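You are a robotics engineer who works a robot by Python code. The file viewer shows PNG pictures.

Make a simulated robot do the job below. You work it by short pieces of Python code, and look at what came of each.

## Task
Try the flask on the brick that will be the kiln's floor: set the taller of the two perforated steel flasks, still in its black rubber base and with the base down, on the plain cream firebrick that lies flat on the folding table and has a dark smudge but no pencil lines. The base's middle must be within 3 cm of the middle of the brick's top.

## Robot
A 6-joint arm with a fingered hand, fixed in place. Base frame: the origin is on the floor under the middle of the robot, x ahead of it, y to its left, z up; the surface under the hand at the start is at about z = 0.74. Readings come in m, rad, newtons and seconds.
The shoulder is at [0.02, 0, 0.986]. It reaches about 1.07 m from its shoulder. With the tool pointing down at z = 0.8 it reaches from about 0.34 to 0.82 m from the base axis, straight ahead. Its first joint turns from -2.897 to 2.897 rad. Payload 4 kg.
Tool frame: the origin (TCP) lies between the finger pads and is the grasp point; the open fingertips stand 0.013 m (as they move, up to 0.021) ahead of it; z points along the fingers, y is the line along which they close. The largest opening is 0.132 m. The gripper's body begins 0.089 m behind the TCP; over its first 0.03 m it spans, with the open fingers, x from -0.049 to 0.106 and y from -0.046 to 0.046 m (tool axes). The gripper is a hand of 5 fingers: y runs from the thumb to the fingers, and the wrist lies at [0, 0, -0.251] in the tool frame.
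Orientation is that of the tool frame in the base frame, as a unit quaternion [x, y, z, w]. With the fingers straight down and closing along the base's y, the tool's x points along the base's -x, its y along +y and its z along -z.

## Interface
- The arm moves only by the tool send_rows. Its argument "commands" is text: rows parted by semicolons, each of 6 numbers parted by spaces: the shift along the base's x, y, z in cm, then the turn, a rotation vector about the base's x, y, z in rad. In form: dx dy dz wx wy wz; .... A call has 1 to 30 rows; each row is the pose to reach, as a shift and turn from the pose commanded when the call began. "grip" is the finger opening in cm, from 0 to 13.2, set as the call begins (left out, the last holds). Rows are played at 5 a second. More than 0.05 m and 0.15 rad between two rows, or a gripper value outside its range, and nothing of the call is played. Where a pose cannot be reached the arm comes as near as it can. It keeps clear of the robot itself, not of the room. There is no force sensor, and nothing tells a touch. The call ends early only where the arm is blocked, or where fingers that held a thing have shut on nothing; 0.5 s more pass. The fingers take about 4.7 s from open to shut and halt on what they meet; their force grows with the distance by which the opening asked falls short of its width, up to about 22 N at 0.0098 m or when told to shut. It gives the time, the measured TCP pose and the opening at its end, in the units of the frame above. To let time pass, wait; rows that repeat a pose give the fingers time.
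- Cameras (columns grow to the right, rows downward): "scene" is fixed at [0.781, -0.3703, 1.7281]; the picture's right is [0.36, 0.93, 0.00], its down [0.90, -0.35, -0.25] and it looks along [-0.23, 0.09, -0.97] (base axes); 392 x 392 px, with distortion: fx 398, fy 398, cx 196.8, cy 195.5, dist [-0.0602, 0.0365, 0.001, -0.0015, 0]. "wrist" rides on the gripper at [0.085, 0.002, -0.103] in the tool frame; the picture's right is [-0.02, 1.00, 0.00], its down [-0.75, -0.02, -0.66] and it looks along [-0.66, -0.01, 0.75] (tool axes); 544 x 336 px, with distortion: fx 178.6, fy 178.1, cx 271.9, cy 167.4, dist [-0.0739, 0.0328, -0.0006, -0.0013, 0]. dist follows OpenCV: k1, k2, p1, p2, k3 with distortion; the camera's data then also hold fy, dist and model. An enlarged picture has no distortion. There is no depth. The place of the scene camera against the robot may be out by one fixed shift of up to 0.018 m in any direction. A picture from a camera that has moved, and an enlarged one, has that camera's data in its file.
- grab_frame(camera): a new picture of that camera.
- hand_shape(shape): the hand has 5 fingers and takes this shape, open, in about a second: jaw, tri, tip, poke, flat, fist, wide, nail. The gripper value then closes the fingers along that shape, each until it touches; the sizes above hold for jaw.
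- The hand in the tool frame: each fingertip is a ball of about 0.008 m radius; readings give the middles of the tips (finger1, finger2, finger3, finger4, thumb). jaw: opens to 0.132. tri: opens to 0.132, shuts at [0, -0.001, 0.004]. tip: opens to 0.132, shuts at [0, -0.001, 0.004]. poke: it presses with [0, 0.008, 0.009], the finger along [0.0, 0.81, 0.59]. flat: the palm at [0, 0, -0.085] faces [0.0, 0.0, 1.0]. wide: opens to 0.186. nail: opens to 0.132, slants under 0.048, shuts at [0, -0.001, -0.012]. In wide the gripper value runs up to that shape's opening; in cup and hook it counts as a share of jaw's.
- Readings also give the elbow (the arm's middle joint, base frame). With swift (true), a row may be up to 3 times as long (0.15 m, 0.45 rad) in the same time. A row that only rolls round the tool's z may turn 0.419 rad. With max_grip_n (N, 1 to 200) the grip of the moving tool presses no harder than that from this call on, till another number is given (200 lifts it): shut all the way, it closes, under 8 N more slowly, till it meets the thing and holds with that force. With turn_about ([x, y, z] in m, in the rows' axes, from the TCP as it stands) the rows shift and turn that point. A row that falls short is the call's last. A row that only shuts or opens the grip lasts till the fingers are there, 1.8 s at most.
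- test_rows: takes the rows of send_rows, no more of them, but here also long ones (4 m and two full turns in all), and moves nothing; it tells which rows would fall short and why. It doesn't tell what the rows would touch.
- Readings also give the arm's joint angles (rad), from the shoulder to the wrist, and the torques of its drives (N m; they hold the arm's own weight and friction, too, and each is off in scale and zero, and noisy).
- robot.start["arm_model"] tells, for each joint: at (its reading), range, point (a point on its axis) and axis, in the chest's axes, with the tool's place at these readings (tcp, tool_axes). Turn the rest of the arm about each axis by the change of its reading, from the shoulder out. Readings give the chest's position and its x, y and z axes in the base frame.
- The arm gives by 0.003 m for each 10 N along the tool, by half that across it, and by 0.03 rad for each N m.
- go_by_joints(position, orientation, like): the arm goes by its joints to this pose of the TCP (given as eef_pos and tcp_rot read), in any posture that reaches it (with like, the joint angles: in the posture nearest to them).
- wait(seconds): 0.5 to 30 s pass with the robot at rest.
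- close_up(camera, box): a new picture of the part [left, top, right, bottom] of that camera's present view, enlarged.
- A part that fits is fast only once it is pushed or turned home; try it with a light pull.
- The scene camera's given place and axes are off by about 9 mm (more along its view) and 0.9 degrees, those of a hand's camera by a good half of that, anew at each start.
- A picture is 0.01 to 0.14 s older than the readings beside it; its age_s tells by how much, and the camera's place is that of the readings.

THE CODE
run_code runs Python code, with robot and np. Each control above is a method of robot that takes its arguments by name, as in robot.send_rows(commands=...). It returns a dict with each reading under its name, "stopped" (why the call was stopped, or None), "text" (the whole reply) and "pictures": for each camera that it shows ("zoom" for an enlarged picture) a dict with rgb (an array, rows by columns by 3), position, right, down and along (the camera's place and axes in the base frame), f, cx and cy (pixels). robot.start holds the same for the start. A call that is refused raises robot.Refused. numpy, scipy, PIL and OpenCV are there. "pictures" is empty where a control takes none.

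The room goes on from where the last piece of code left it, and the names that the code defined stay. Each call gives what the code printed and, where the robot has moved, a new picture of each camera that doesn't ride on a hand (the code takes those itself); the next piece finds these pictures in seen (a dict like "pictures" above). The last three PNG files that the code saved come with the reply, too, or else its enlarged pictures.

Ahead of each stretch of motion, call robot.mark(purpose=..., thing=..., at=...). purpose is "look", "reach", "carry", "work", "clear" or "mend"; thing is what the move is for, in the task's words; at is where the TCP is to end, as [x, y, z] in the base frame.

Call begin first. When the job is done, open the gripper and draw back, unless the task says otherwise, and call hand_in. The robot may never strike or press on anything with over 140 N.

Request:
begin()

```text
The code runs in /workdir/runs/start0.
t: 0.0
eef_pos: [0.4568, 0.0734, 1.0037]
tcp_rot: [0.0, 1.0, 0.0, 0.0]
grip_width: 0.1317
shape: jaw
fingertips: [[0.0358, 0.0739, 0.0051], [0.0115, 0.0737, 0.0046], [-0.012, 0.074, 0.0051], [-0.0346, 0.0743, 0.0043], [-0.0002, -0.0767, 0.0029]]
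joint angles: [-0.166, 0.19, 0.0, 1.983, 0.0, 0.967, -1.405]
joint torques: [-0.58, -18.66, 0.5, -8.51, -0.23, -0.13, 0.16]
elbow: [0.1444, 0.025, 1.4229]
chest position: [-0.0009, 0.0001, 0.9854]
chest axes: [[1.0, 0.0, 0.0], [0.0, 1.0, 0.0], [0.0, 0.0, 1.0]]
at 0 s; pictures: scene
```

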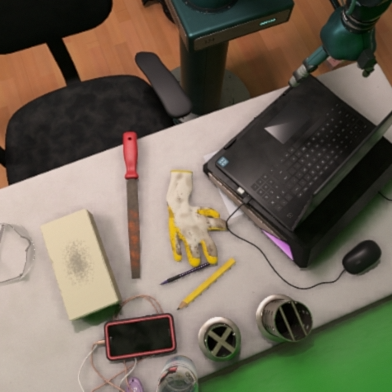

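```python
from PIL import Image
import cv2, json
print({k:(v if k not in('pictures',) else None) for k,v in robot.start.items()})
p=robot.start['pictures']['scene']
print({k:v for k,v in p.items() if k!='rgb'})
def save(p,name,s=1):
    im=Image.fromarray(np.asarray(p['rgb']).astype(np.uint8))
    if s!=1: im=im.resize((int(im.width*s),int(im.height*s)),Image.LANCZOS)
    im.save(name)
save(p,'scene0.png',2.5)
w0=robot.grab_frame(camera='wrist')['pictures']['wrist']
print({k:v for k,v in w0.items() if k!='rgb'})
save(w0,'w0.png',2)
z0=robot.close_up(camera='scene',box=[180,270,320,392])['pictures']['zoom']
print({k:v for k,v in z0.items() if k!='rgb'},z0['rgb'].shape)
save(z0,'z0.png')
```

```text
{'stopped': None, 'text': 't: 0.0\neef_pos: [0.4568, 0.0734, 1.0037]\ntcp_rot: [0.0, 1.0, 0.0, 0.0]\ngrip_width: 0.1317\nshape: jaw\nfingertips: [[0.0358, 0.0739, 0.0051], [0.0115, 0.0737, 0.0046], [-0.012, 0.074, 0.0051], [-0.0346, 0.0743, 0.0043], [-0.0002, -0.0767, 0.0029]]\njoint angles: [-0.166, 0.19, 0.0, 1.983, 0.0, 0.967, -1.405]\njoint torques: [-0.58, -18.66, 0.5, -8.51, -0.23, -0.13, 0.16]\nelbow: [0.1444, 0.025, 1.4229]\nchest position: [-0.0009, 0.0001, 0.9854]\nchest axes: [[1.0, 0.0, 0.0], [0.0, 1.0, 0.0], [0.0, 0.0, 1.0]]', 't': 0.0, 'eef_pos': [0.4568, 0.0734, 1.0037], 'tcp_rot': [0.0, 1.0, 0.0, 0.0], 'grip_width': 0.1317, 'shape': 'jaw', 'fingertips': [[0.0358, 0.0739, 0.0051], [0.0115, 0.0737, 0.0046], [-0.012, 0.074, 0.0051], [-0.0346, 0.0743, 0.0043], [-0.0002, -0.0767, 0.0029]], 'joint angles': [-0.166, 0.19, 0.0, 1.983, 0.0, 0.967, -1.405], 'joint torques': [-0.58, -18.66, 0.5, -8.51, -0.23, -0.13, 0.16], 'elbow': [0.1444, 0.025, 1.4229], 'chest position': [-0.0009, 0.0001, 0.9854], 'chest axes': [[1.0, 0.0, 0.0], [0.0, 1.0, 0.0], [0.0, 0.0, 1.0]], 'pictures':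 None, 'arm_model': {'at': [-0.16546, 0.19076, 0.0, 1.98339, 0.00017, 0.96691, -1.40516], 'range': [[-2.86234, 2.86234], [-1.46608, 2.05949], [0.0, 0.0], [0.03491, 2.56563], [-1.46608, 1.46608], [-2.00713, 2.00713], [-3.00197, 3.00197]], 'point': [[0.02, 0.0, -0.1761], [0.02, 0.0, 0.0], [0.0455, 0.0043, 0.1339], [0.1441, 0.0207, 0.4388], [0.3886, 0.0616, 0.317], [0.4569, 0.073, 0.2693], [0.4569, 0.073, 0.1993]], 'axis': [[0.0, 0.0, -1.0], [-0.1648, 0.9863, 0.0], [0.0, 0.0, 0.0], [-0.1648, 0.9863, 0.0], [-0.5596, -0.0935, -0.8235], [-0.1647, 0.9863, -0.0001], [0.0005, 0.0, -1.0]], 'slides': [False, False, False, False, False, False, False], 'tcp': [0.457, 0.073, 0.018], 'tool_axes': [[-1.0, 0.0003, -0.0005], [0.0003, 1.0, 0.0], [0.0005, 0.0, -1.0]]}}
{'position': array([ 0.781 , -0.3703,  1.7281]), 'right': array([0.3586, 0.9335, 0.    ]), 'down': array([ 0.9047, -0.3476, -0.2465]), 'along': array([-0.2301,  0.0884, -0.9691]), 'f': 398.0, 'cx': 196.8, 'cy': 195.5, 'fy': 398.0, 'dist': array([-0.0602,  0.0365,  0.001 , -0.0015,  0.    ]), 'model': 'radial', 'age_s': 0.028}
{'position': array([0.3725, 0.0761, 1.1061]), 'right': array([2.050e-02, 9.998e-01, 1.000e-04]), 'down': array([ 0.7515, -0.0155,  0.6596]), 'along': array([ 0.6594, -0.0133, -0.7516]), 'f': 178.6, 'cx': 271.9, 'cy': 167.4, 'fy': 178.1, 'dist': array([-0.0739,  0.0328, -0.0006, -0.0013,  0.    ]), 'model': 'radial', 'age_s': 0.021}
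{'position': array([ 0.781 , -0.3703,  1.7281]), 'right': array([0.3586, 0.9335, 0.    ]), 'down': array([ 0.9047, -0.3476, -0.2465]), 'along': array([-0.2301,  0.0884, -0.9691]), 'f': 1096.1, 'cx': 46.3, 'cy': -165.2, 'age_s': 0.028} (392, 392, 3)
at 0 s; pictures: scene0.png, w0.png, z0.png
```

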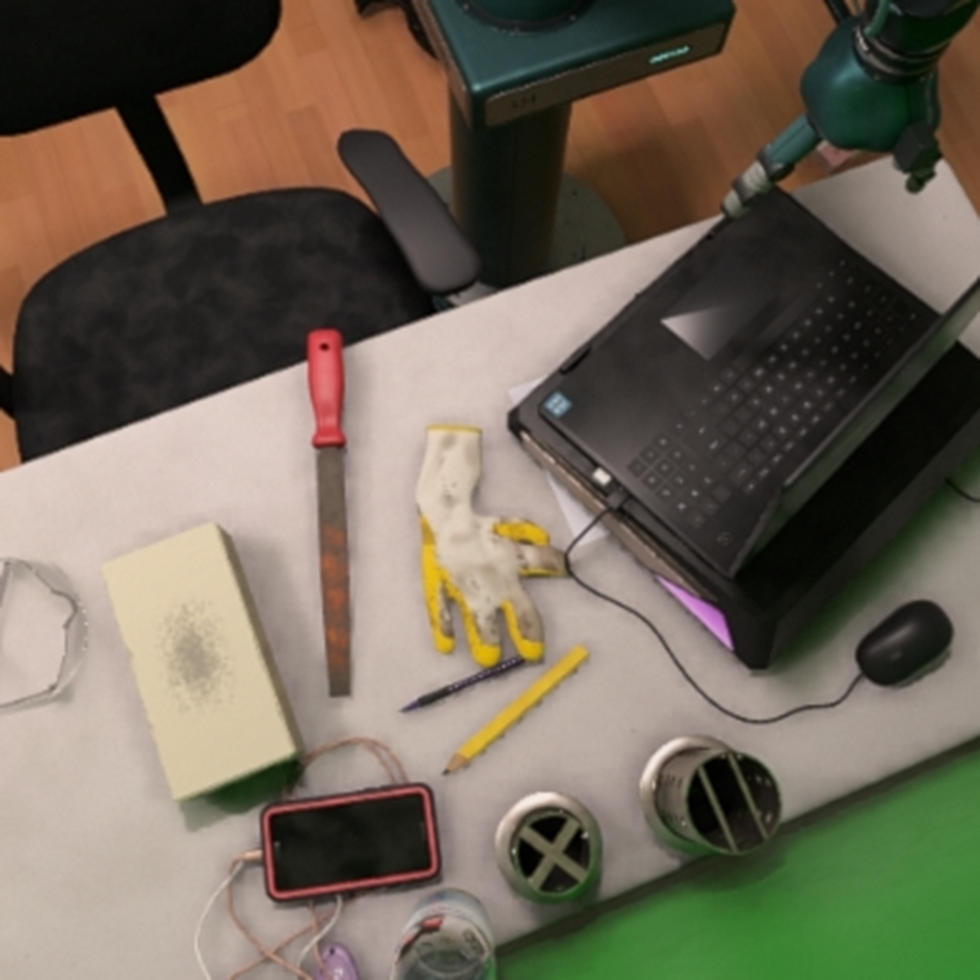

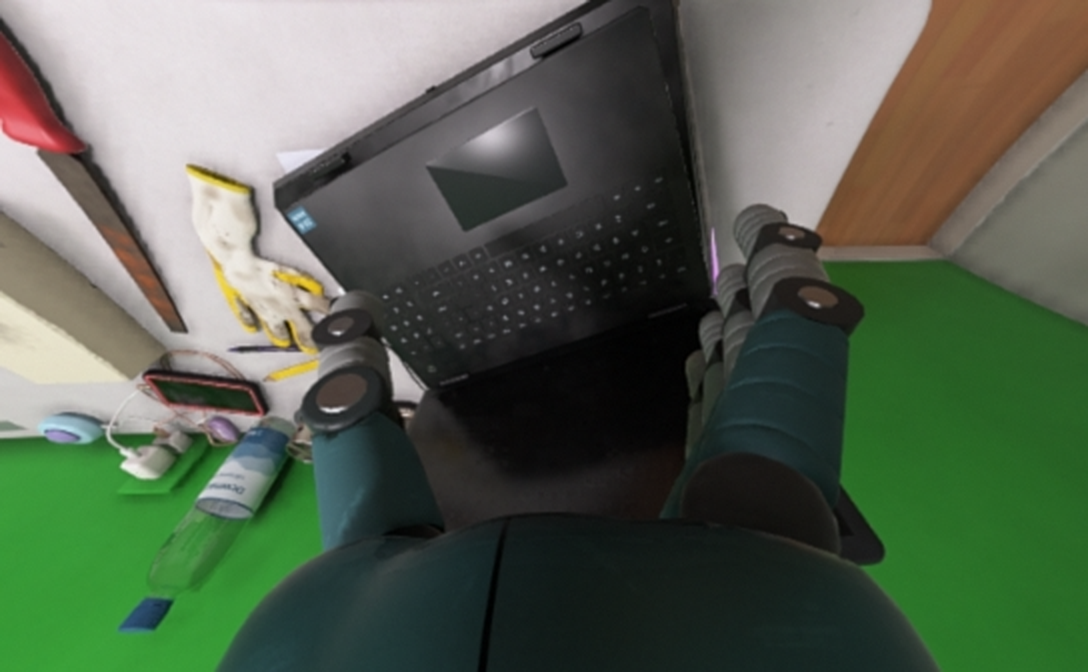

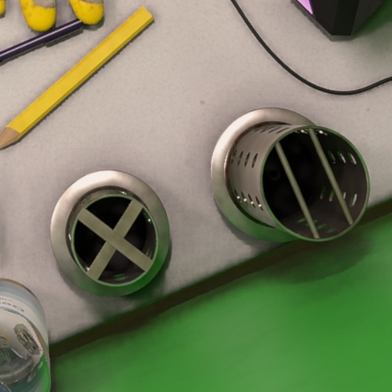

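```python
def zoom(cam,box,name,s=2):
    z=robot.close_up(camera=cam,box=box)['pictures']['zoom']
    save(z,name,s); print(name,{k:v for k,v in z.items() if k in('f','cx','cy')},z['rgb'].shape)
    return z
zA=zoom('scene',[250,285,320,355],'zA.png',2.5)
zB=zoom('scene',[185,305,255,375],'zB.png',2.5)
zC=zoom('scene',[20,200,150,330],'zC.png',2.5)
```

```text
zA.png {'f': 2175.7, 'cx': -291.9, 'cy': -491.4} (392, 392, 3)
zB.png {'f': 2180.7, 'cx': 66.4, 'cy': -602.4} (392, 392, 3)
zC.png {'f': 1180.7, 'cx': 530.9, 'cy': -12.8} (392, 392, 3)
at 0 s; pictures: zA.png, zB.png, zC.png
```

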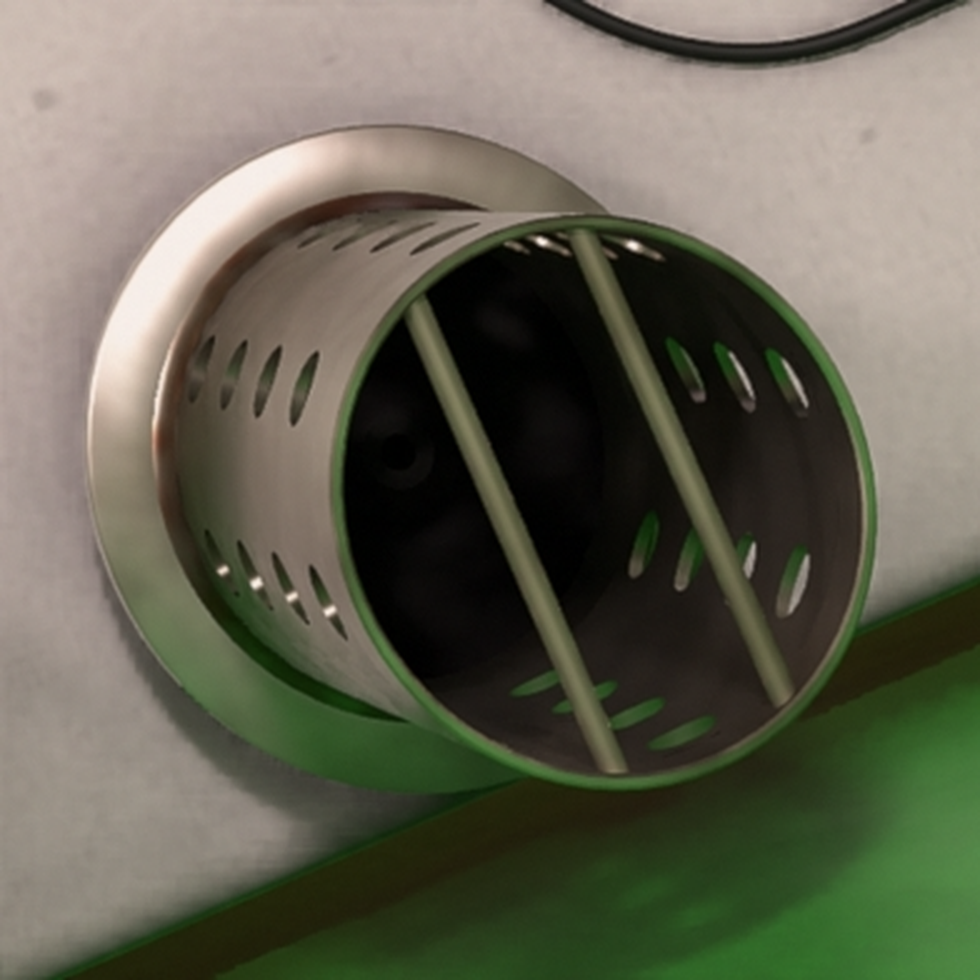

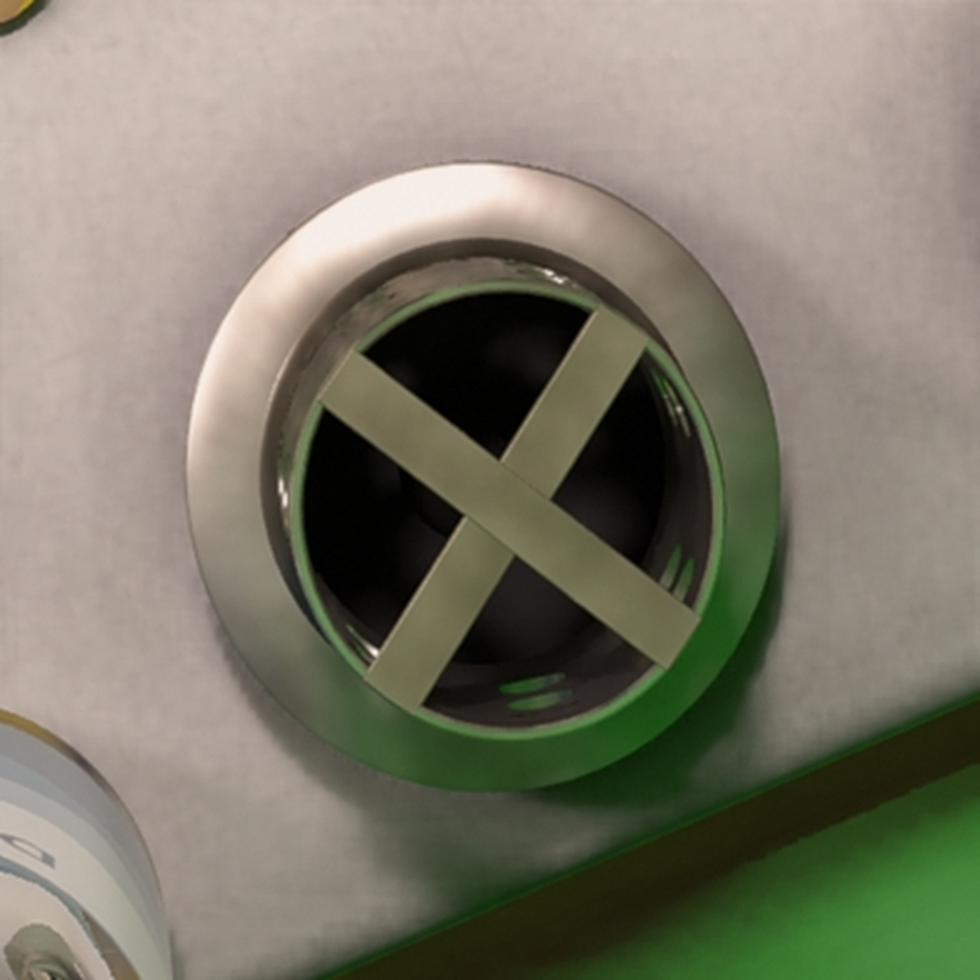

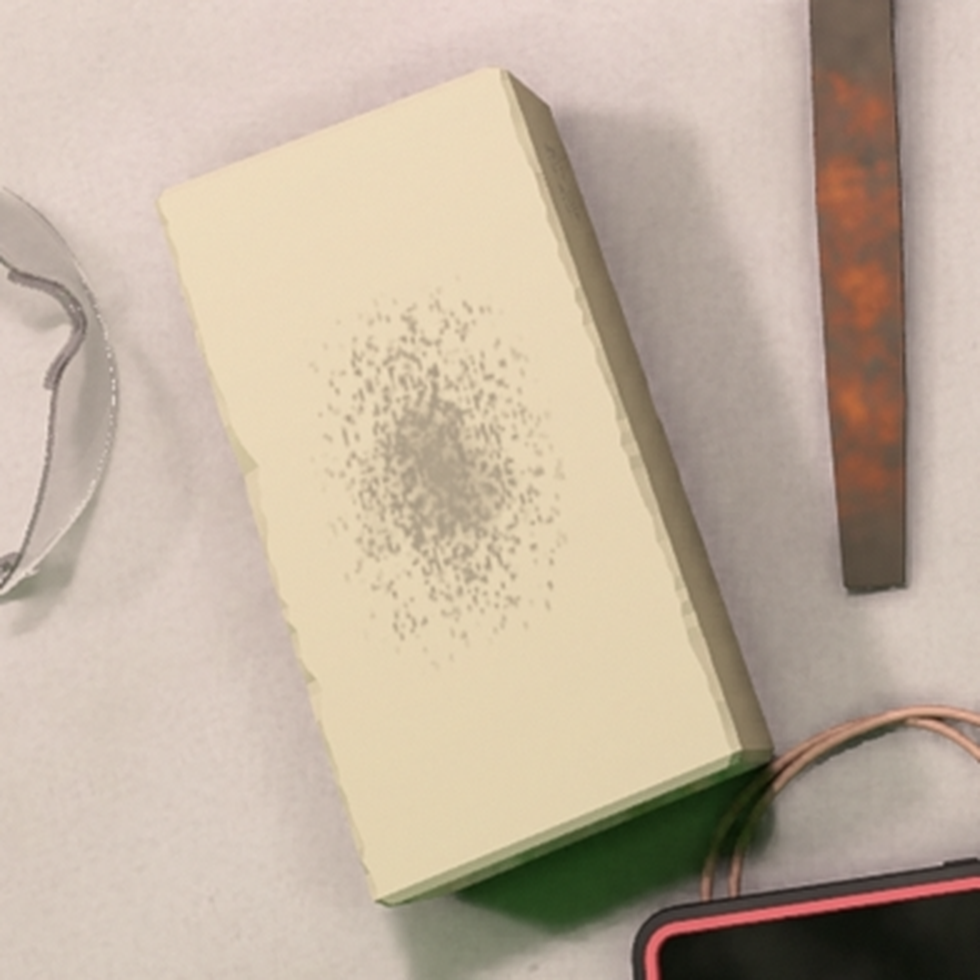

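```python
def ray(p,u,v,s=1):
    # u,v in saved-image pixels (scale s)
    u=(u+0.5)/s-0.5; v=(v+0.5)/s-0.5
    if 'dist' in p:
        K=np.array([[p['f'],0,p['cx']],[0,p.get('fy',p['f']),p['cy']],[0,0,1]])
        x,y=cv2.undistortPoints(np.array([[[u,v]]],float),K,np.array(p['dist'],float))[0,0]
    else:
        x=(u-p['cx'])/p['f']; y=(v-p['cy'])/p['f']
    d=x*np.array(p['right'])+y*np.array(p['down'])+np.array(p['along'])
    return np.array(p['position']),d/np.linalg.norm(d)
def onz(p,u,v,z,s=1):
    o,d=ray(p,u,v,s); return o+d*(z-o[2])/d[2]
def proj(p,P,s=1):
    P=np.atleast_2d(P)-np.array(p['position'])
    c=np.stack([P@np.array(p['right']),P@np.array(p['down']),P@np.array(p['along'])],1)
    K=np.array([[p['f'],0,p['cx']],[0,p.get('fy',p['f']),p['cy']],[0,0,1]])
    uv=cv2.projectPoints(c.reshape(-1,1,3),np.zeros(3),np.zeros(3),K,np.array(p.get('dist',np.zeros(5)),float))[0].reshape(-1,2)
    return (uv+0.5)*s-0.5
np.set_printoptions(precision=4,suppress=True)
for z in (0.79,0.804,0.815):
    c=[onz(zC,u,v,z,2.5) for u,v in [(155,195),(505,62),(745,752),(377,906)]]
    print(z,np.array(c),np.mean(c,0),[np.linalg.norm(c[i]-c[(i+1)%4]) for i in range(4)])
print('bottom',onz(zC,550,106,.74,2.5),onz(zC,774,755,.74,2.5))
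def circ(P):
    P=np.array(P)[:,:2]; A=np.c_[2*P,np.ones(len(P))]; b=(P**2).sum(1)
    x=np.linalg.lstsq(A,b,rcond=None)[0]; r=np.sqrt(x[2]+x[0]**2+x[1]**2)
    return x[:2],r,np.abs(np.linalg.norm(P-x[:2],axis=1)-r).max()
topA=[(331,490),(580,214),(877,510),(630,789),(400,300),(790,718),(785,305),(420,700)]
flA=[(87,440),(390,125),(600,205),(180,685),(440,793),(170,220)]
for z in (0.80,0.85,0.88,0.9,0.92): print('A top',z,circ([onz(zA,u,v,z,2.5) for u,v in topA]))
for z in (0.74,0.76,0.78): print('A flange',z,circ([onz(zA,u,v,z,2.5) for u,v in flA]))
topB=[(291,510),(500,280),(727,510),(520,741),(355,345),(670,668)]
flB=[(187,470),(475,161),(780,480),(490,793),(290,232)]
for z in (0.80,0.83,0.85,0.88): print('B top',z,circ([onz(zB,u,v,z,2.5) for u,v in topB]))
for z in (0.74,0.76,0.78): print('B flange',z,circ([onz(zB,u,v,z,2.5) for u,v in flB]))
inA=[(178,440),(390,209),(240,630),(225,290),(300,228),(330,695)]
for z in (0.74,0.76,0.78): print('A tube at flange',z,circ([onz(zA,u,v,z,2.5) for u,v in inA]))
```

```text
0.79 [[ 0.4931 -0.6639  0.79  ]
 [ 0.4915 -0.5459  0.79  ]
 [ 0.7258 -0.541   0.79  ]
 [ 0.7287 -0.6594  0.79  ]] [ 0.6098 -0.6025  0.79  ] [np.float64(0.11800662902666605), np.float64(0.23439195853545525), np.float64(0.11842263484165273), np.float64(0.2357075074864047)]
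0.804 [[ 0.4974 -0.6595  0.804 ]
 [ 0.4958 -0.5433  0.804 ]
 [ 0.7266 -0.5384  0.804 ]
 [ 0.7295 -0.655   0.804 ]] [ 0.6123 -0.5991  0.804 ] [np.float64(0.11624552380720822), np.float64(0.2308939440172841), np.float64(0.11665532124205451), np.float64(0.2321898600023308)]
0.815 [[ 0.5007 -0.6561  0.815 ]
 [ 0.4992 -0.5412  0.815 ]
 [ 0.7273 -0.5364  0.815 ]
 [ 0.7301 -0.6517  0.815 ]] [ 0.6143 -0.5963  0.815 ] [np.float64(0.11486179827763425), np.float64(0.22814550403872108), np.float64(0.11526671769951306), np.float64(0.2294259941219872)]
bottom [ 0.4963 -0.5454  0.74  ] [ 0.7271 -0.5416  0.74  ]
A top 0.8 (array([ 0.9093, -0.1872]), np.float64(0.04433724430247626), np.float64(0.0004377932343198332))
A top 0.85 (array([ 0.9024, -0.197 ]), np.float64(0.04194864154940823), np.float64(0.00041420777831549516))
A top 0.88 (array([ 0.8982, -0.2029]), np.float64(0.04051547989755878), np.float64(0.00040005650472131615))
A top 0.9 (array([ 0.8955, -0.2069]), np.float64(0.03956003879633292), np.float64(0.0003906223223196434))
A top 0.92 (array([ 0.8927, -0.2108]), np.float64(0.03860459769511032), np.float64(0.0003811881399112607))
A flange 0.74 (array([ 0.8987, -0.2043]), np.float64(0.05554409746992061), np.float64(0.0002234559723889723))
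A flange 0.76 (array([ 0.8963, -0.2077]), np.float64(0.05441983681877666), np.float64(0.00021893302992726654))
A flange 0.78 (array([ 0.8939, -0.211 ]), np.float64(0.053295576167619894), np.float64(0.00021441008745392426))
B top 0.8 (array([ 0.8918, -0.354 ]), np.float64(0.03495163238446317), np.float64(6.170479292199466e-05))
B top 0.83 (array([ 0.8882, -0.3545]), np.float64(0.03382185221904335), np.float64(5.9710240835661454e-05))
B top 0.85 (array([ 0.8858, -0.3549]), np.float64(0.03306866544208993), np.float64(5.838053944980104e-05))
B top 0.88 (array([ 0.8822, -0.3554]), np.float64(0.03193888527665679), np.float64(5.6385987371766755e-05))
B flange 0.74 (array([ 0.892 , -0.3549]), np.float64(0.05098439824772069), np.float64(0.0002898955144507026))
B flange 0.76 (array([ 0.8897, -0.3552]), np.float64(0.04995242985894046), np.float64(0.0002840277781021097))
B flange 0.78 (array([ 0.8875, -0.3555]), np.float64(0.04892046147016059), np.float64(0.00027816004175285763))
A tube at flange 0.74 (array([ 0.9001, -0.2025]), np.float64(0.04251488053761458), np.float64(0.0007898942110533685))
A tube at flange 0.76 (array([ 0.8977, -0.2059]), np.float64(0.041654342524502355), np.float64(0.0007739060679033821))
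A tube at flange 0.78 (array([ 0.8953, -0.2093]), np.float64(0.040793804511395075), np.float64(0.0007579179247858836))
at 0 s; pictures: none, as the robot has not moved
```

```python
zw=zoom('wrist',[40,160,240,330],'zw.png',2)
zL=zoom('scene',[200,60,392,290],'zL.png',2.5)
zT=zoom('scene',[120,320,220,392],'zT.png',2.5)
```

```text
zw.png {'f': 334.5, 'cx': 524.1, 'cy': 14.1} (333, 544, 3)
zL.png {'f': 665.9, 'cx': 53.5, 'cy': 231.4} (392, 392, 3)
zT.png {'f': 1541.3, 'cx': 300.4, 'cy': -391.5} (392, 392, 3)
at 0 s; pictures: zw.png, zL.png, zT.png
```

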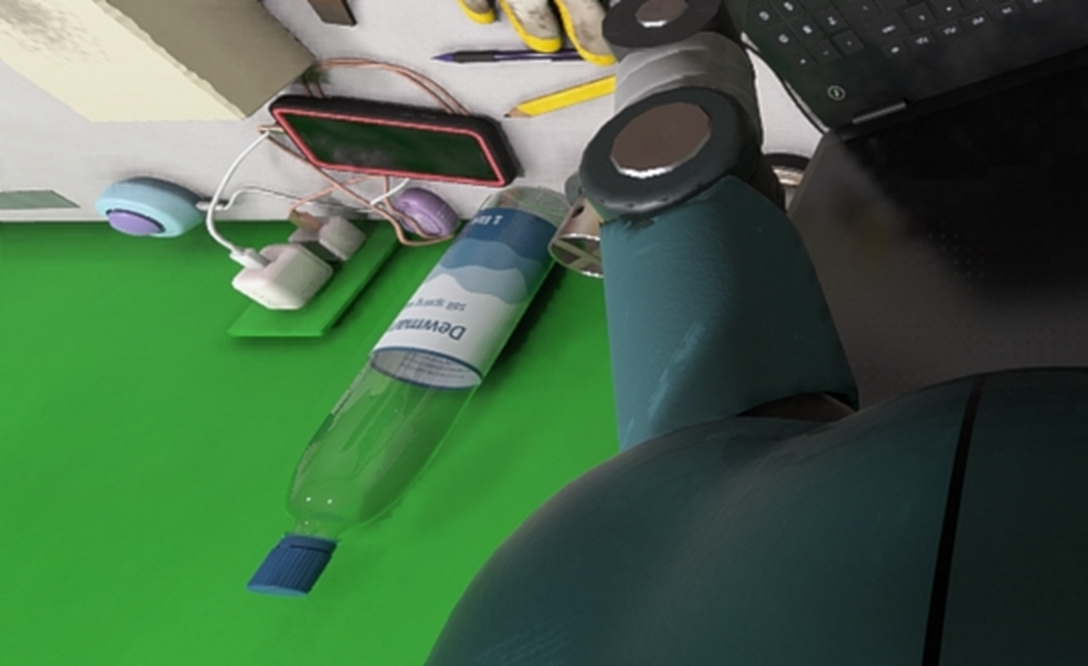

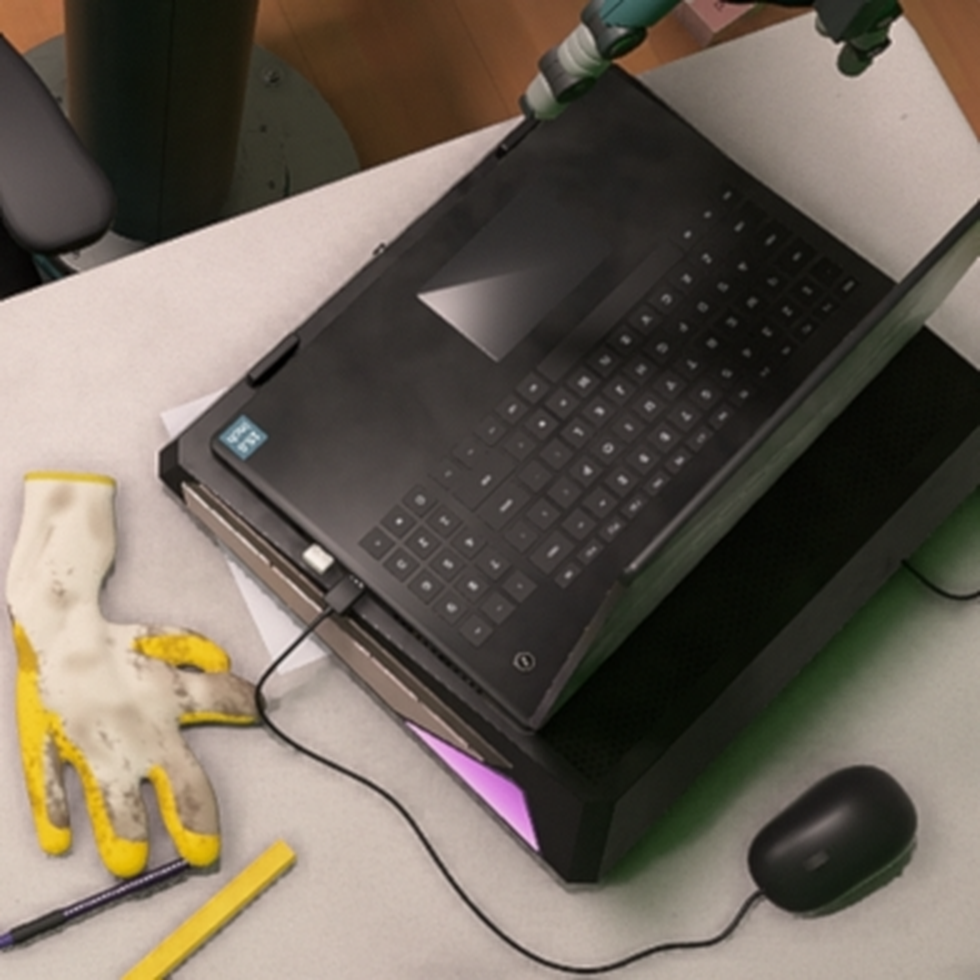

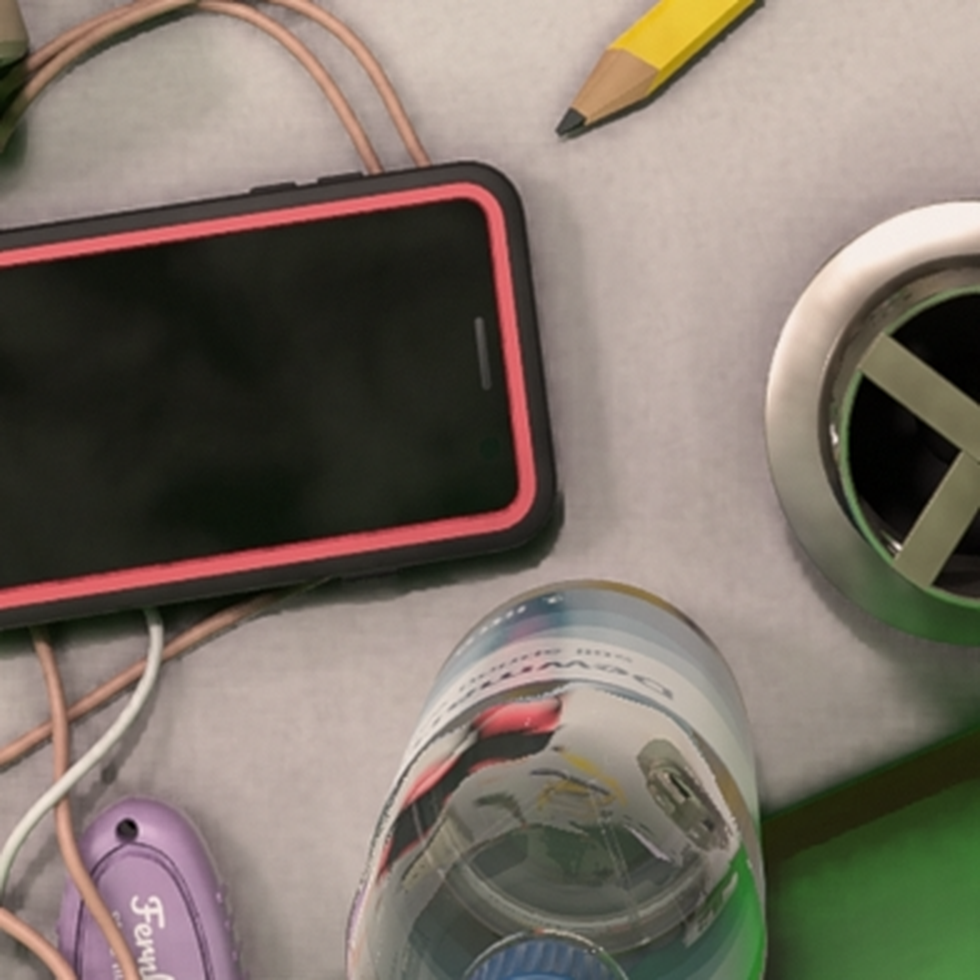

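```python
def tri(*rays):
    A=np.zeros((3,3));b=np.zeros(3)
    for o,d in rays:
        M=np.eye(3)-np.outer(d,d);A+=M;b+=M@o
    P=np.linalg.solve(A,b)
    return P,[round(float(np.linalg.norm(np.cross(P-o,d))),4) for o,d in rays]
print('hinge near',tri(ray(zL,533,730,2.5),ray(zw,825,133,2)))
print('power btn',tri(ray(zL,524,661,2.5),ray(zw,836,93,2)))
print('pencil tip',tri(ray(zT,558,133,2.5),ray(zw,504,116,2)))
print('brick corner bottom',tri(ray(zC,774,755,2.5),ray(zw,316,58,2)))
print('brick corner top',tri(ray(zC,745,752,2.5),ray(zw,243,120,2)))
print('brick corner top2',tri(ray(zC,377,906,2.5),ray(zw,88,121,2)))
print('file tip',tri(ray(zC,905,587,2.5),ray(zw,356,24,2)))
print('sticker',tri(ray(zL,243,437,2.5),ray(w0,301,218,2)))
print('pad corner',tri(ray(zL,418,296,2.5),ray(w0,427,168,2)))
print('cap',tri(ray(zT,530,1020,2.5),ray(zw,278,590,2)))
for z in (1.0,1.03,1.06,1.09):
    print(z,'top near corner',onz(zL,628,575,z,2.5),'edge',onz(zL,978,210,z,2.5),'far corner (wrist)',onz(w0,882,556,z,2))
print('table far edge',onz(zA,50,978,.74,2.5),onz(zA,978,580,.74,2.5),'wall?',onz(zA,215,975,.74,2.5),onz(zA,978,660,.74,2.5))
print('cooler corner',onz(zL,600,885,.74,2.5),onz(zL,600,800,.80,2.5))
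```

```text
hinge near (array([ 0.7285, -0.0977,  0.7988]), [0.0112, 0.0112])
power btn (array([ 0.691 , -0.0836,  0.7948]), [0.0128, 0.0128])
pencil tip (array([ 0.8013, -0.4202,  0.714 ]), [0.0108, 0.0108])
brick corner bottom (array([ 0.7336, -0.5409,  0.7092]), [0.0101, 0.0101])
brick corner top (array([ 0.7327, -0.5377,  0.7774]), [0.0094, 0.0094])
brick corner top2 (array([ 0.735 , -0.6591,  0.775 ]), [0.0084, 0.0084])
file tip (array([ 0.6976, -0.4821,  0.7092]), [0.0103, 0.0103])
sticker (array([ 0.5013, -0.1815,  0.7629]), [0.0114, 0.0114])
pad corner (array([ 0.4559, -0.0424,  0.7653]), [0.014, 0.014])
cap (array([ 0.9299, -0.4569,  1.0173]), [0.0106, 0.0106])
1.0 top near corner [ 0.6862 -0.0951  1.    ] edge [0.5827 0.1381 1.    ] far corner (wrist) [0.7545 0.3923 1.    ]
1.03 top near corner [ 0.6901 -0.1065  1.03  ] edge [0.5909 0.1171 1.03  ] far corner (wrist) [0.6465 0.3029 1.03  ]
1.06 top near corner [ 0.694  -0.1178  1.06  ] edge [0.599  0.0962 1.06  ] far corner (wrist) [0.5385 0.2135 1.06  ]
1.09 top near corner [ 0.6979 -0.1291  1.09  ] edge [0.6072 0.0752 1.09  ] far corner (wrist) [0.4305 0.1241 1.09  ]
table far edge [ 0.9549 -0.2953  0.74  ] [ 0.9532 -0.1204  0.74  ] wall? [ 0.9645 -0.2689  0.74  ] [ 0.965 -0.126  0.74 ]
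cooler corner [ 0.8164 -0.0921  0.74  ] [ 0.7719 -0.0893  0.8   ]
at 0 s; pictures: none, as the robot has not moved
```

```python
from scipy.spatial.transform import Rotation as R
from PIL import ImageDraw
st=robot.start
def tips(r):
    return np.array(r['eef_pos'])+R.from_quat(r['tcp_rot']).apply(np.array(r['fingertips']))
zH=zoom('scene',[280,10,392,110],'zH.png',2.5)
def overlay(p,pts,name,s,rad=4,lines=()):
    im=Image.fromarray(np.asarray(p['rgb']).astype(np.uint8)); im=im.resize((int(im.width*s),int(im.height*s)),Image.LANCZOS)
    d=ImageDraw.Draw(im)
    if len(pts):
        for u,v in proj(p,pts,s): d.ellipse([u-rad,v-rad,u+rad,v+rad],outline=(255,0,0))
    for L in lines:
        d.line([tuple(x) for x in proj(p,L,s)],fill=(0,255,255))
    im.save(name)
overlay(zH,tips(st),'zH.png',2.5)
overlay(w0,tips(st),'w0o.png',2)
print(proj(zH,tips(st),2.5))
```

```text
zH.png {'f': 1341.4, 'cx': -282.6, 'cy': 661.2} (392, 392, 3)
[[715.3725 346.1924]
 [760.2888 425.2515]
 [804.4063 504.5004]
 [849.7283 578.6729]
 [229.5042 656.5149]]
at 0 s; pictures: zH.png, w0o.png
```

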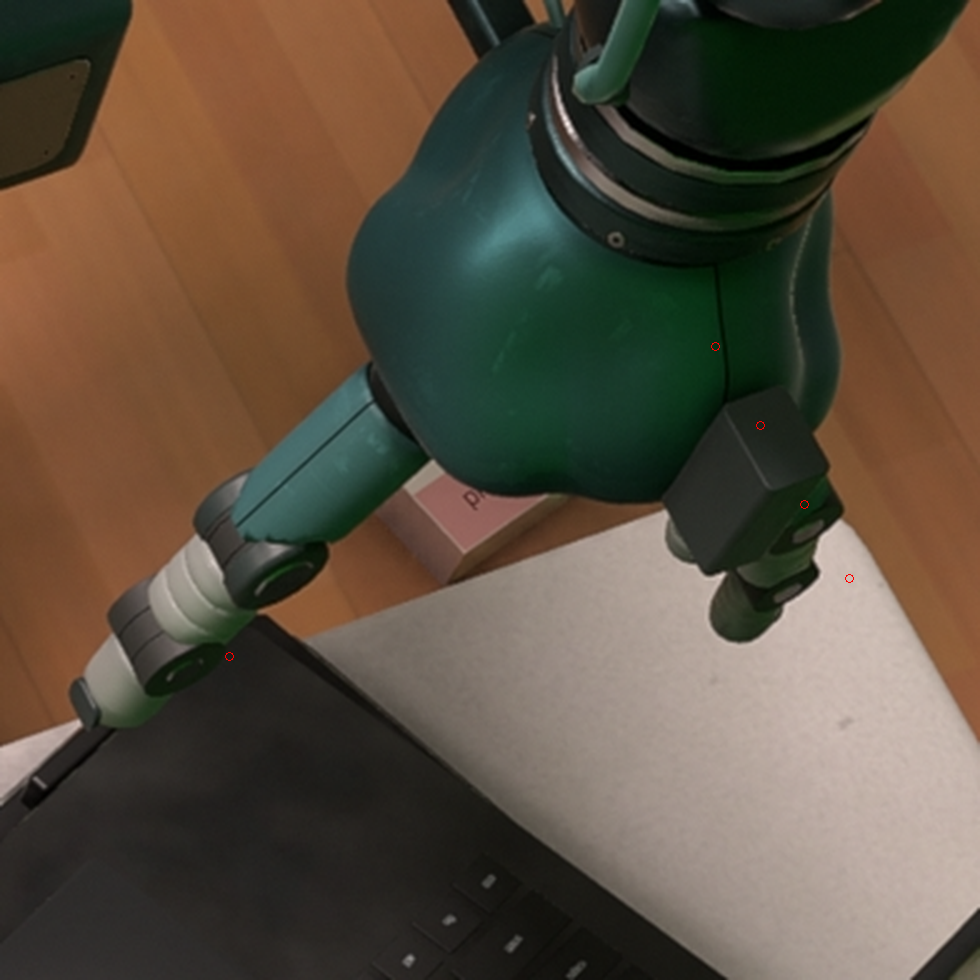

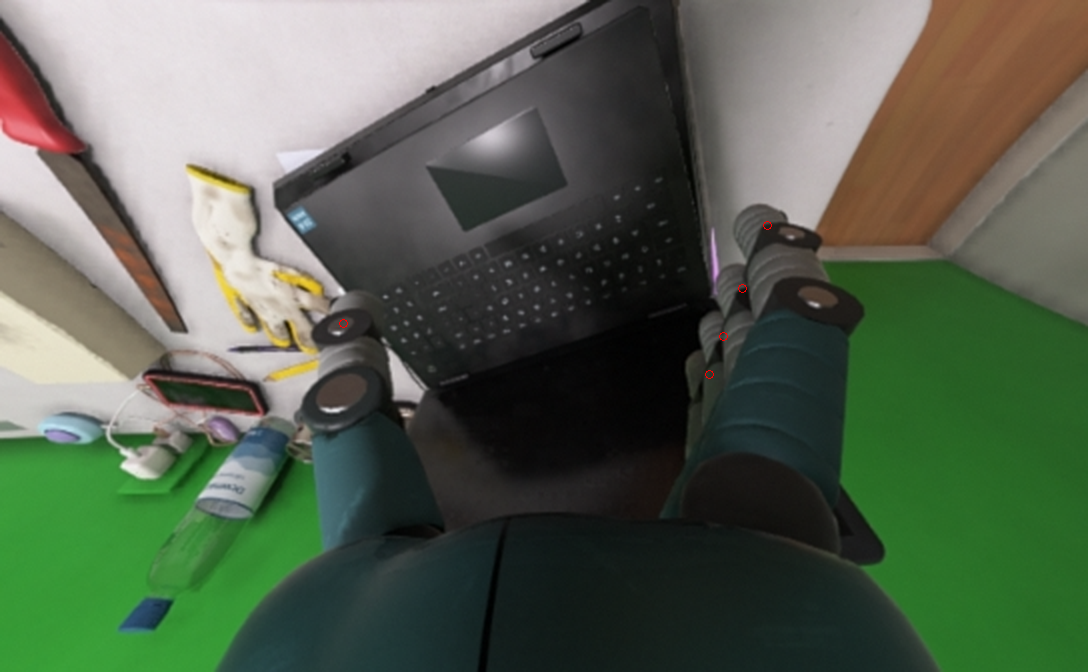

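```python
from scipy.optimize import least_squares
obs=[] # (name, cam, pic, u,v,s, sigma_rad)
def add(n,cam,p,u,v,s,sig=None):
    o,d=ray(p,u,v,s); A=np.array([p['right'],p['down'],p['along']]).T
    obs.append((n,cam,o,d,A,sig or (0.001 if cam=='s' else 0.004)))
for n,a,b in [('hinge',(zL,533,730,2.5),(zw,825,133,2)),('pwr',(zL,524,661,2.5),(zw,836,93,2)),('pencil',(zT,558,133,2.5),(zw,504,116,2)),
 ('bFLb',(zC,774,755,2.5),(zw,316,58,2)),('bFL',(zC,745,752,2.5),(zw,243,120,2)),('bFR',(zC,377,906,2.5),(zw,88,121,2)),('file',(zC,905,587,2.5),(zw,356,24,2)),
 ('sticker',(zL,243,437,2.5),(w0,301,218,2)),('pad1',(zL,418,296,2.5),(w0,427,168,2)),('pad2',(zL,498,360,2.5),(w0,464,230,2)),
 ('cuff1',(zL,24,475,2.5),(w0,188,165,2)),('cuff2',(zL,115,478,2.5),(w0,251,187,2)),('paper',(zL,162,413,2.5),(w0,277,152,2))]:
    add(n,'s',*a); add(n,'w',*b)
known={'thumb0':tips(st)[4],'f40':tips(st)[3]}
add('thumb0','s',zH,115,692,2.5,0.003); add('f40','s',zH,742,612,2.5,0.003)
ontable={'pencil':0.003,'bFLb':0.0,'file':0.003,'paper':0.0}
def corr(cam,o,d,A,x):
    c=x[:6] if cam=='s' else x[6:12]
    return o+A@c[:3], R.from_rotvec(A@c[3:6]).apply(d)
def solve(verbose=True):
    names=sorted({o[0] for o in obs}-set(known))
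    names=[n for n in names if sum(o[0]==n for o in obs)>1]
    P0=[tri(*[(o[2],o[3]) for o in obs if o[0]==n])[0] for n in names]
    x0=np.r_[np.zeros(12),0.74,np.ravel(P0)]
    def res(x):
        P=dict(zip(names,x[13:].reshape(-1,3)));P.update(known)
        r=[x[:3]/0.012,x[3:6]/0.01,x[6:9]/0.0035,x[9:12]/0.006,[(x[12]-0.74)/0.008]]
        for n,cam,o,d,A,sig in obs:
            if n not in P: continue
            o2,d2=corr(cam,o,d,A,x); v=P[n]-o2
            r.append(np.cross(v/np.linalg.norm(v),d2)/sig)
        for n,h in ontable.items():
            if n in P: r.append([(P[n][2]-h-x[12])/0.002])
        return np.concatenate(r)
    s=least_squares(res,x0,loss='soft_l1',x_scale=0.01)
    P=dict(zip(names,s.x[13:].reshape(-1,3)))
    if verbose:
        print('cost',s.cost,'scene',s.x[:6],'wrist',s.x[6:12],'table',s.x[12])
        for n in names:
            print(n,P[n],[round(float(np.linalg.norm(np.cross(P[n]-corr(*o[1:5],s.x)[0],corr(*o[1:5],s.x)[1]))),4) for o in obs if o[0]==n])
    return s.x,P
X,PT=solve()
def fix(p,cam):
    c=X[:6] if cam=='s' else X[6:12]
    A=np.array([p['right'],p['down'],p['along']]).T; q=dict(p)
    q['position']=np.array(p['position'])+A@c[:3]; Rr=R.from_rotvec(A@c[3:6])
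    for k in('right','down','along'): q[k]=Rr.apply(np.array(p[k]))
    return q
fA=fix(zA,'s')
for z in (0.88,0.9,0.92): print('A top',z,circ([onz(fA,u,v,z,2.5) for u,v in topA]))
for z in (0.75,0.76,0.78): print('A flange',z,circ([onz(fA,u,v,z,2.5) for u,v in flA]))
print('B',circ([onz(fix(zB,'s'),u,v,.76,2.5) for u,v in flB]))
for z in (1.0,1.03,1.06):
    print(z,'top near corner',onz(fix(zL,'s'),628,575,z,2.5),'edge',onz(fix(zL,'s'),978,210,z,2.5),'far corner (wrist)',onz(fix(w0,'w'),882,556,z,2))
print('wall',onz(fA,215,975,.74,2.5),onz(fA,978,660,.74,2.5))
```

```text
cost 6.364011263964046 scene [ 0.0124 -0.0099  0.0104  0.0004  0.0181  0.0046] wrist [ 0.0009  0.001  -0.0075 -0.0011 -0.0015 -0.0059] table 0.734260685640224
bFL [ 0.7237 -0.5068  0.7989] [0.0, 0.0003]
bFLb [ 0.7244 -0.5091  0.7342] [0.0, 0.0002]
bFR [ 0.7255 -0.6227  0.7975] [0.0001, 0.0008]
cuff1 [ 0.4611 -0.2867  0.7395] [0.0003, 0.0013]
cuff2 [ 0.4834 -0.235   0.7398] [0.0003, 0.0012]
file [ 0.69   -0.452   0.7365] [0.0001, 0.0021]
hinge [ 0.7242 -0.083   0.8153] [0.0003, 0.0015]
pad1 [ 0.457  -0.0279  0.7895] [0.0004, 0.0008]
pad2 [ 0.5134 -0.0025  0.7953] [0.0002, 0.0004]
paper [ 0.4526 -0.1917  0.7349] [0.0002, 0.0007]
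pencil [ 0.7911 -0.3947  0.7372] [0.0, 0.0003]
pwr [ 0.687  -0.0697  0.8113] [0.0001, 0.0005]
sticker [ 0.5006 -0.1611  0.7871] [0.0003, 0.0009]
A top 0.88 (array([ 0.8969, -0.1758]), np.float64(0.04038670759561109), np.float64(0.00040873205967936754))
A top 0.9 (array([ 0.894 , -0.1801]), np.float64(0.03942560844415537), np.float64(0.00039900529414563235))
A top 0.92 (array([ 0.8911, -0.1843]), np.float64(0.03846450929268496), np.float64(0.0003892785285986855))
A flange 0.75 (array([ 0.8969, -0.1768]), np.float64(0.05478100351407212), np.float64(0.00016599443402800368))
A flange 0.76 (array([ 0.8957, -0.1786]), np.float64(0.05421649968643296), np.float64(0.00016428390506401797))
A flange 0.78 (array([ 0.8931, -0.1823]), np.float64(0.05308749203115606), np.float64(0.00016086284714099397))
B (array([ 0.8876, -0.3254]), np.float64(0.04963547049715883), np.float64(0.00026580615341613434))
1.0 top near corner [ 0.6863 -0.0686  1.    ] edge [0.5846 0.1665 1.    ] far corner (wrist) [0.7672 0.409  1.    ]
1.03 top near corner [ 0.6899 -0.0805  1.03  ] edge [0.5925 0.1448 1.03  ] far corner (wrist) [0.6607 0.3204 1.03  ]
1.06 top near corner [ 0.6936 -0.0924  1.06  ] edge [0.6004 0.1231 1.06  ] far corner (wrist) [0.5543 0.2318 1.06  ]
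wall [ 0.9631 -0.24    0.74  ] [ 0.9653 -0.0972  0.74  ]
at 0 s; pictures: none, as the robot has not moved
```

```python
am=st['arm_model']; CH=np.array(st['chest position'])
def fk(q):
    pts=np.array(am['point']+[am['tcp']],float); ax=np.array(am['axis'],float); T=np.array(am['tool_axes'],float).T
    for i in range(7):
        if i==2: continue
        Rr=R.from_rotvec(ax[i]/np.linalg.norm(ax[i])*(q[i]-am['at'][i]))
        pts[i+1:]=pts[i]+Rr.apply(pts[i+1:]-pts[i]); 
        if i<6: ax[i+1:]=Rr.apply(ax[i+1:])
        T=Rr.as_matrix()@T
    return pts+CH,R.from_matrix(T)
def ik(P,Q,q0):
    def f(q):
        p,r=fk(q); return np.r_[p[-1]-P,0.3*(r*Q.inv()).as_rotvec(),q[2]]
    return least_squares(f,q0).x
def ori(yaw,pitch):
    # yaw of approach (deg), pitch below horizontal (deg)
    return R.from_euler('z',yaw,degrees=True)*R.from_euler('y',-(90-pitch),degrees=True)*R.from_quat([0,1,0,0])
def bez(C,n=400):
    from math import comb
    C=np.array(C,float);k=len(C)-1;t=np.linspace(0,1,n)[:,None]
    return sum(comb(k,i)*(1-t)**(k-i)*t**i*C[i] for i in range(k+1))
def prof(n,a=0.3):
    t=np.linspace(0,1,1001); v=np.minimum(1,np.minimum(t/a,(1-t)/a)); v=np.sin(v*np.pi/2); s=np.cumsum(v); s=(s-s[0])/(s[-1]-s[0])
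    return np.interp(np.arange(1,n+1)/n,t,s)
def path(C,Q0,Q1,n,r0=0,r1=1):
    B=bez(C); L=np.r_[0,np.cumsum(np.linalg.norm(np.diff(B,axis=0),axis=1))]; L/=L[-1]
    rv=(Q1*Q0.inv()).as_rotvec(); out=[]
    for s in prof(n):
        u=np.clip((s-r0)/(r1-r0),0,1); u=0.5*u+0.5*(3*u*u-2*u**3)
        out.append((np.array([np.interp(s,L,B[:,i]) for i in range(3)]),R.from_rotvec(rv*u)*Q0))
    return out
cmdP=np.array(st['eef_pos']); cmdQ=R.from_quat(st['tcp_rot'])
def rows(pl):
    return '; '.join(' '.join('%.4f'%x for x in np.r_[(P-cmdP)*100,(Q*cmdQ.inv()).as_rotvec()]) for P,Q in pl)
def box(lo,hi,n=5):
    return np.array(np.meshgrid(*[np.linspace(a,b,n) for a,b in zip(lo,hi)])).reshape(3,-1).T
HAND=np.r_[box([-.051,-.086,-.138],[.051,.082,.021]),box([-.049,-.046,-.14],[.106,.046,-.089]),box([-.05,-.05,-.3],[.05,.05,-.14])]
def quad(a,b,c,d,n=25):
    a,b,c,d=map(np.array,(a,b,c,d)); return np.array([(a*(1-u)+b*u)*(1-v)+(d*(1-u)+c*u)*v for u in np.linspace(0,1,n) for v in np.linspace(0,1,n)])
def cyl(c,r,z0,z1): return np.array([[c[0]+r*np.cos(a),c[1]+r*np.sin(a),z] for a in np.linspace(0,6.28,24) for z in np.linspace(z0,z1,10)])
OB={'screen':quad([.724,-.083,.815],[.58,.25,.815],[.55,.245,1.055],[.692,-.09,1.055]),
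    'kbd':quad([.49,-.2,.79],[.79,-.075,.82],[.63,.3,.82],[.33,.17,.79]),
    'flaskB':cyl([.888,-.325],.04,.74,.87),'bottle':cyl([.91,-.435],.042,.74,1.04),'flaskA':cyl([.895,-.179],.04,.74,.9)}
from scipy.spatial import cKDTree
def check(pl,q,extra=None):
    TR={k:cKDTree(v) for k,v in OB.items()}; pp,pq=cmdP,cmdQ
    for P,Q in pl:
        q=ik(P,Q,q); pts,_=fk(q); H=P+Q.apply(HAND if extra is None else np.r_[HAND,extra])
        arm=np.r_[np.linspace(pts[3],pts[4],10),np.linspace(pts[4],pts[5],4)]
        print(P,'step %.3f %.3f'%(np.linalg.norm(P-pp),(Q*pq.inv()).magnitude()),np.round(q,2),{k:round(float(min(t.query(H)[0].min(),t.query(arm)[0].min()-.06)),3) for k,t in TR.items()},'zmin %.3f'%H[:,2].min())
        pp,pq=P,Q
    return q
YAW,PIT=20,30
Qg=ori(YAW,PIT); hd=np.array([np.cos(np.radians(YAW)),np.sin(np.radians(YAW)),0])
G=np.array([.895,-.179,.845]); pre=G-0.125*hd+[0,0,.035]
pl1=path([cmdP,[.47,-.15,1.0],[.58,-.31,.94],pre],cmdQ,Qg,20,0,0.9)
q=check(pl1,np.array(st['joint angles']))
print(robot.test_rows(commands=rows(pl1+[(G,Qg)]))['text'])
print(ik(G,Qg,q), ik(np.array([.609,-.567,.91]),ori(-25,PIT),q))
```

```text
[0.4571 0.0687 1.0036] step 0.005 0.005 [-0.16  0.19 -0.    1.99 -0.    0.96 -1.42] {'screen': 0.076, 'kbd': 0.178, 'flaskB': 0.463, 'bottle': 0.538, 'flaskA': 0.388} zmin 0.982
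[0.4581 0.0552 1.0033] step 0.014 0.017 [-0.12  0.18  0.    2.   -0.    0.94 -1.45] {'screen': 0.082, 'kbd': 0.179, 'flaskB': 0.454, 'bottle': 0.527, 'flaskA': 0.382} zmin 0.981
[0.4602 0.0339 1.0024] step 0.021 0.032 [-0.07  0.17  0.    2.02 -0.01  0.9  -1.51] {'screen': 0.091, 'kbd': 0.181, 'flaskB': 0.439, 'bottle': 0.51, 'flaskA': 0.372} zmin 0.978
[0.464  0.0062 1.0008] step 0.028 0.049 [ 0.    0.15 -0.    2.05 -0.03  0.84 -1.58] {'screen': 0.1, 'kbd': 0.182, 'flaskB': 0.42, 'bottle': 0.487, 'flaskA': 0.359} zmin 0.974
[ 0.47   -0.0256  0.9981] step 0.033 0.066 [ 0.1   0.14  0.    2.08 -0.06  0.77 -1.67] {'screen': 0.109, 'kbd': 0.177, 'flaskB': 0.397, 'bottle': 0.461, 'flaskA': 0.344} zmin 0.967
[ 0.4784 -0.0592  0.9942] step 0.035 0.080 [ 0.2   0.14 -0.    2.11 -0.12  0.67 -1.76] {'screen': 0.115, 'kbd': 0.171, 'flaskB': 0.372, 'bottle': 0.432, 'flaskA': 0.328} zmin 0.959
[ 0.4893 -0.0923  0.9891] step 0.035 0.089 [ 0.31  0.16  0.    2.12 -0.19  0.57 -1.85] {'screen': 0.119, 'kbd': 0.161, 'flaskB': 0.347, 'bottle': 0.402, 'flaskA': 0.313} zmin 0.950
[ 0.503  -0.1242  0.9828] step 0.035 0.094 [ 0.42  0.19  0.    2.13 -0.28  0.47 -1.95] {'screen': 0.121, 'kbd': 0.151, 'flaskB': 0.321, 'bottle': 0.371, 'flaskA': 0.298} zmin 0.939
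[ 0.5197 -0.1543  0.9753] step 0.035 0.097 [ 0.52  0.24  0.    2.12 -0.37  0.38 -2.04] {'screen': 0.12, 'kbd': 0.14, 'flaskB': 0.295, 'bottle': 0.34, 'flaskA': 0.282} zmin 0.928
[ 0.5398 -0.1818  0.9665] step 0.035 0.097 [ 0.6   0.31  0.    2.1  -0.47  0.29 -2.12] {'screen': 0.116, 'kbd': 0.128, 'flaskB': 0.268, 'bottle': 0.308, 'flaskA': 0.266} zmin 0.917
[ 0.5635 -0.2058  0.9564] step 0.035 0.095 [ 0.67  0.39 -0.    2.06 -0.56  0.21 -2.2 ] {'screen': 0.108, 'kbd': 0.115, 'flaskB': 0.239, 'bottle': 0.275, 'flaskA': 0.247} zmin 0.904
[ 0.5909 -0.225   0.9453] step 0.035 0.091 [ 0.7   0.48  0.    2.   -0.64  0.14 -2.26] {'screen': 0.095, 'kbd': 0.101, 'flaskB': 0.209, 'bottle': 0.242, 'flaskA': 0.225} zmin 0.892
[ 0.6212 -0.2384  0.9334] step 0.035 0.085 [ 0.72  0.57 -0.    1.94 -0.71  0.08 -2.3 ] {'screen': 0.083, 'kbd': 0.084, 'flaskB': 0.178, 'bottle': 0.211, 'flaskA': 0.2} zmin 0.879
[ 0.6535 -0.2453  0.9213] step 0.035 0.076 [ 0.72  0.66 -0.    1.86 -0.76  0.02 -2.33] {'screen': 0.073, 'kbd': 0.071, 'flaskB': 0.146, 'bottle': 0.18, 'flaskA': 0.171} zmin 0.866
[ 0.6863 -0.246   0.9097] step 0.035 0.064 [ 0.7   0.74 -0.    1.78 -0.8  -0.03 -2.34] {'screen': 0.067, 'kbd': 0.062, 'flaskB': 0.115, 'bottle': 0.153, 'flaskA': 0.14} zmin 0.855
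[ 0.7167 -0.2419  0.8993] step 0.032 0.047 [ 0.67  0.81 -0.    1.71 -0.82 -0.06 -2.33] {'screen': 0.067, 'kbd': 0.057, 'flaskB': 0.084, 'bottle': 0.135, 'flaskA': 0.11} zmin 0.845
[ 0.7424 -0.2352  0.891 ] step 0.028 0.014 [ 0.64  0.85 -0.    1.64 -0.81 -0.08 -2.3 ] {'screen': 0.069, 'kbd': 0.054, 'flaskB': 0.059, 'bottle': 0.124, 'flaskA': 0.083} zmin 0.836
[ 0.7617 -0.2284  0.8849] step 0.021 0.000 [ 0.61  0.88  0.    1.59 -0.79 -0.08 -2.27] {'screen': 0.068, 'kbd': 0.052, 'flaskB': 0.042, 'bottle': 0.12, 'flaskA': 0.061} zmin 0.830
[ 0.7736 -0.2235  0.8812] step 0.013 0.000 [ 0.59  0.89  0.    1.56 -0.78 -0.08 -2.25] {'screen': 0.068, 'kbd': 0.051, 'flaskB': 0.033, 'bottle': 0.118, 'flaskA': 0.048} zmin 0.827
[ 0.7775 -0.2218  0.88  ] step 0.004 0.000 [ 0.58  0.9  -0.    1.55 -0.77 -0.08 -2.24] {'screen': 0.067, 'kbd': 0.05, 'flaskB': 0.03, 'bottle': 0.118, 'flaskA': 0.044} zmin 0.825
every row is in reach
fingertips at the last pose, as now bent (base frame): [[0.858, -0.114, 0.812], [0.868, -0.11, 0.832], [0.88, -0.106, 0.853], [0.89, -0.102, 0.873], [0.924, -0.25, 0.843]]
[ 0.4327  1.1101 -0.      1.1353 -0.6562  0.0065 -2.0265] [ 0.939   0.8033  0.      1.6203 -0.4444 -0.2452 -1.9541]
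at 0 s; pictures: scene
```

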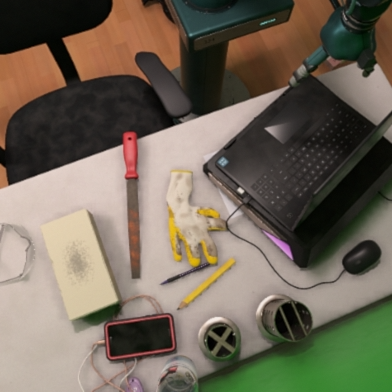

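```python
YAW,PIT=18,30
Qg=ori(YAW,PIT); hd=np.array([np.cos(np.radians(YAW)),np.sin(np.radians(YAW)),0])
pre=G-0.135*hd+[0,0,.04]
pl1=path([cmdP,[.47,-.15,1.0],[.575,-.305,.945],pre],cmdQ,Qg,19,0,0.92)
def go(pl,**kw):
    global cmdP,cmdQ
    r=robot.send_rows(commands=rows(pl),**kw)
    cmdP,cmdQ=pl[-1]
    print(r['text'],r['stopped']); return r
robot.mark(purpose='reach',thing='the taller perforated steel flask',at=[float(x) for x in G])
r1=go(pl1)
w1=robot.grab_frame(camera='wrist')['pictures']['wrist']
def ring(c,r,z): return np.array([[c[0]+r*np.cos(a),c[1]+r*np.sin(a),z] for a in np.linspace(0,2*np.pi,60)])
save(w1,'w1.png',2)
```

```text
t: 4.3
eef_pos: [0.7672, -0.2205, 0.8845]
tcp_rot: [-0.136, 0.855, 0.077, 0.494]
grip_width: 0.1317
shape: jaw
fingertips: [[0.0358, 0.0739, 0.0051], [0.0115, 0.0737, 0.0046], [-0.012, 0.074, 0.0051], [-0.0346, 0.0743, 0.0043], [-0.0002, -0.0767, 0.0029]]
joint angles: [0.585, 0.866, 0.0, 1.614, -0.752, -0.12, -2.244]
joint torques: [-0.35, -35.28, 0.5, -7.04, -1.5, -0.92, 0.22]
elbow: [0.3309, -0.2052, 1.2486]
joints allow a turn about the tool's z of: [5.236, -0.698]
chest position: [-0.0009, 0.0001, 0.9854]
chest axes: [[1.0, 0.0, 0.0], [0.0, 1.0, 0.0], [0.0, 0.0, 1.0]] None
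at 4 s; pictures: scene, w1.png
```

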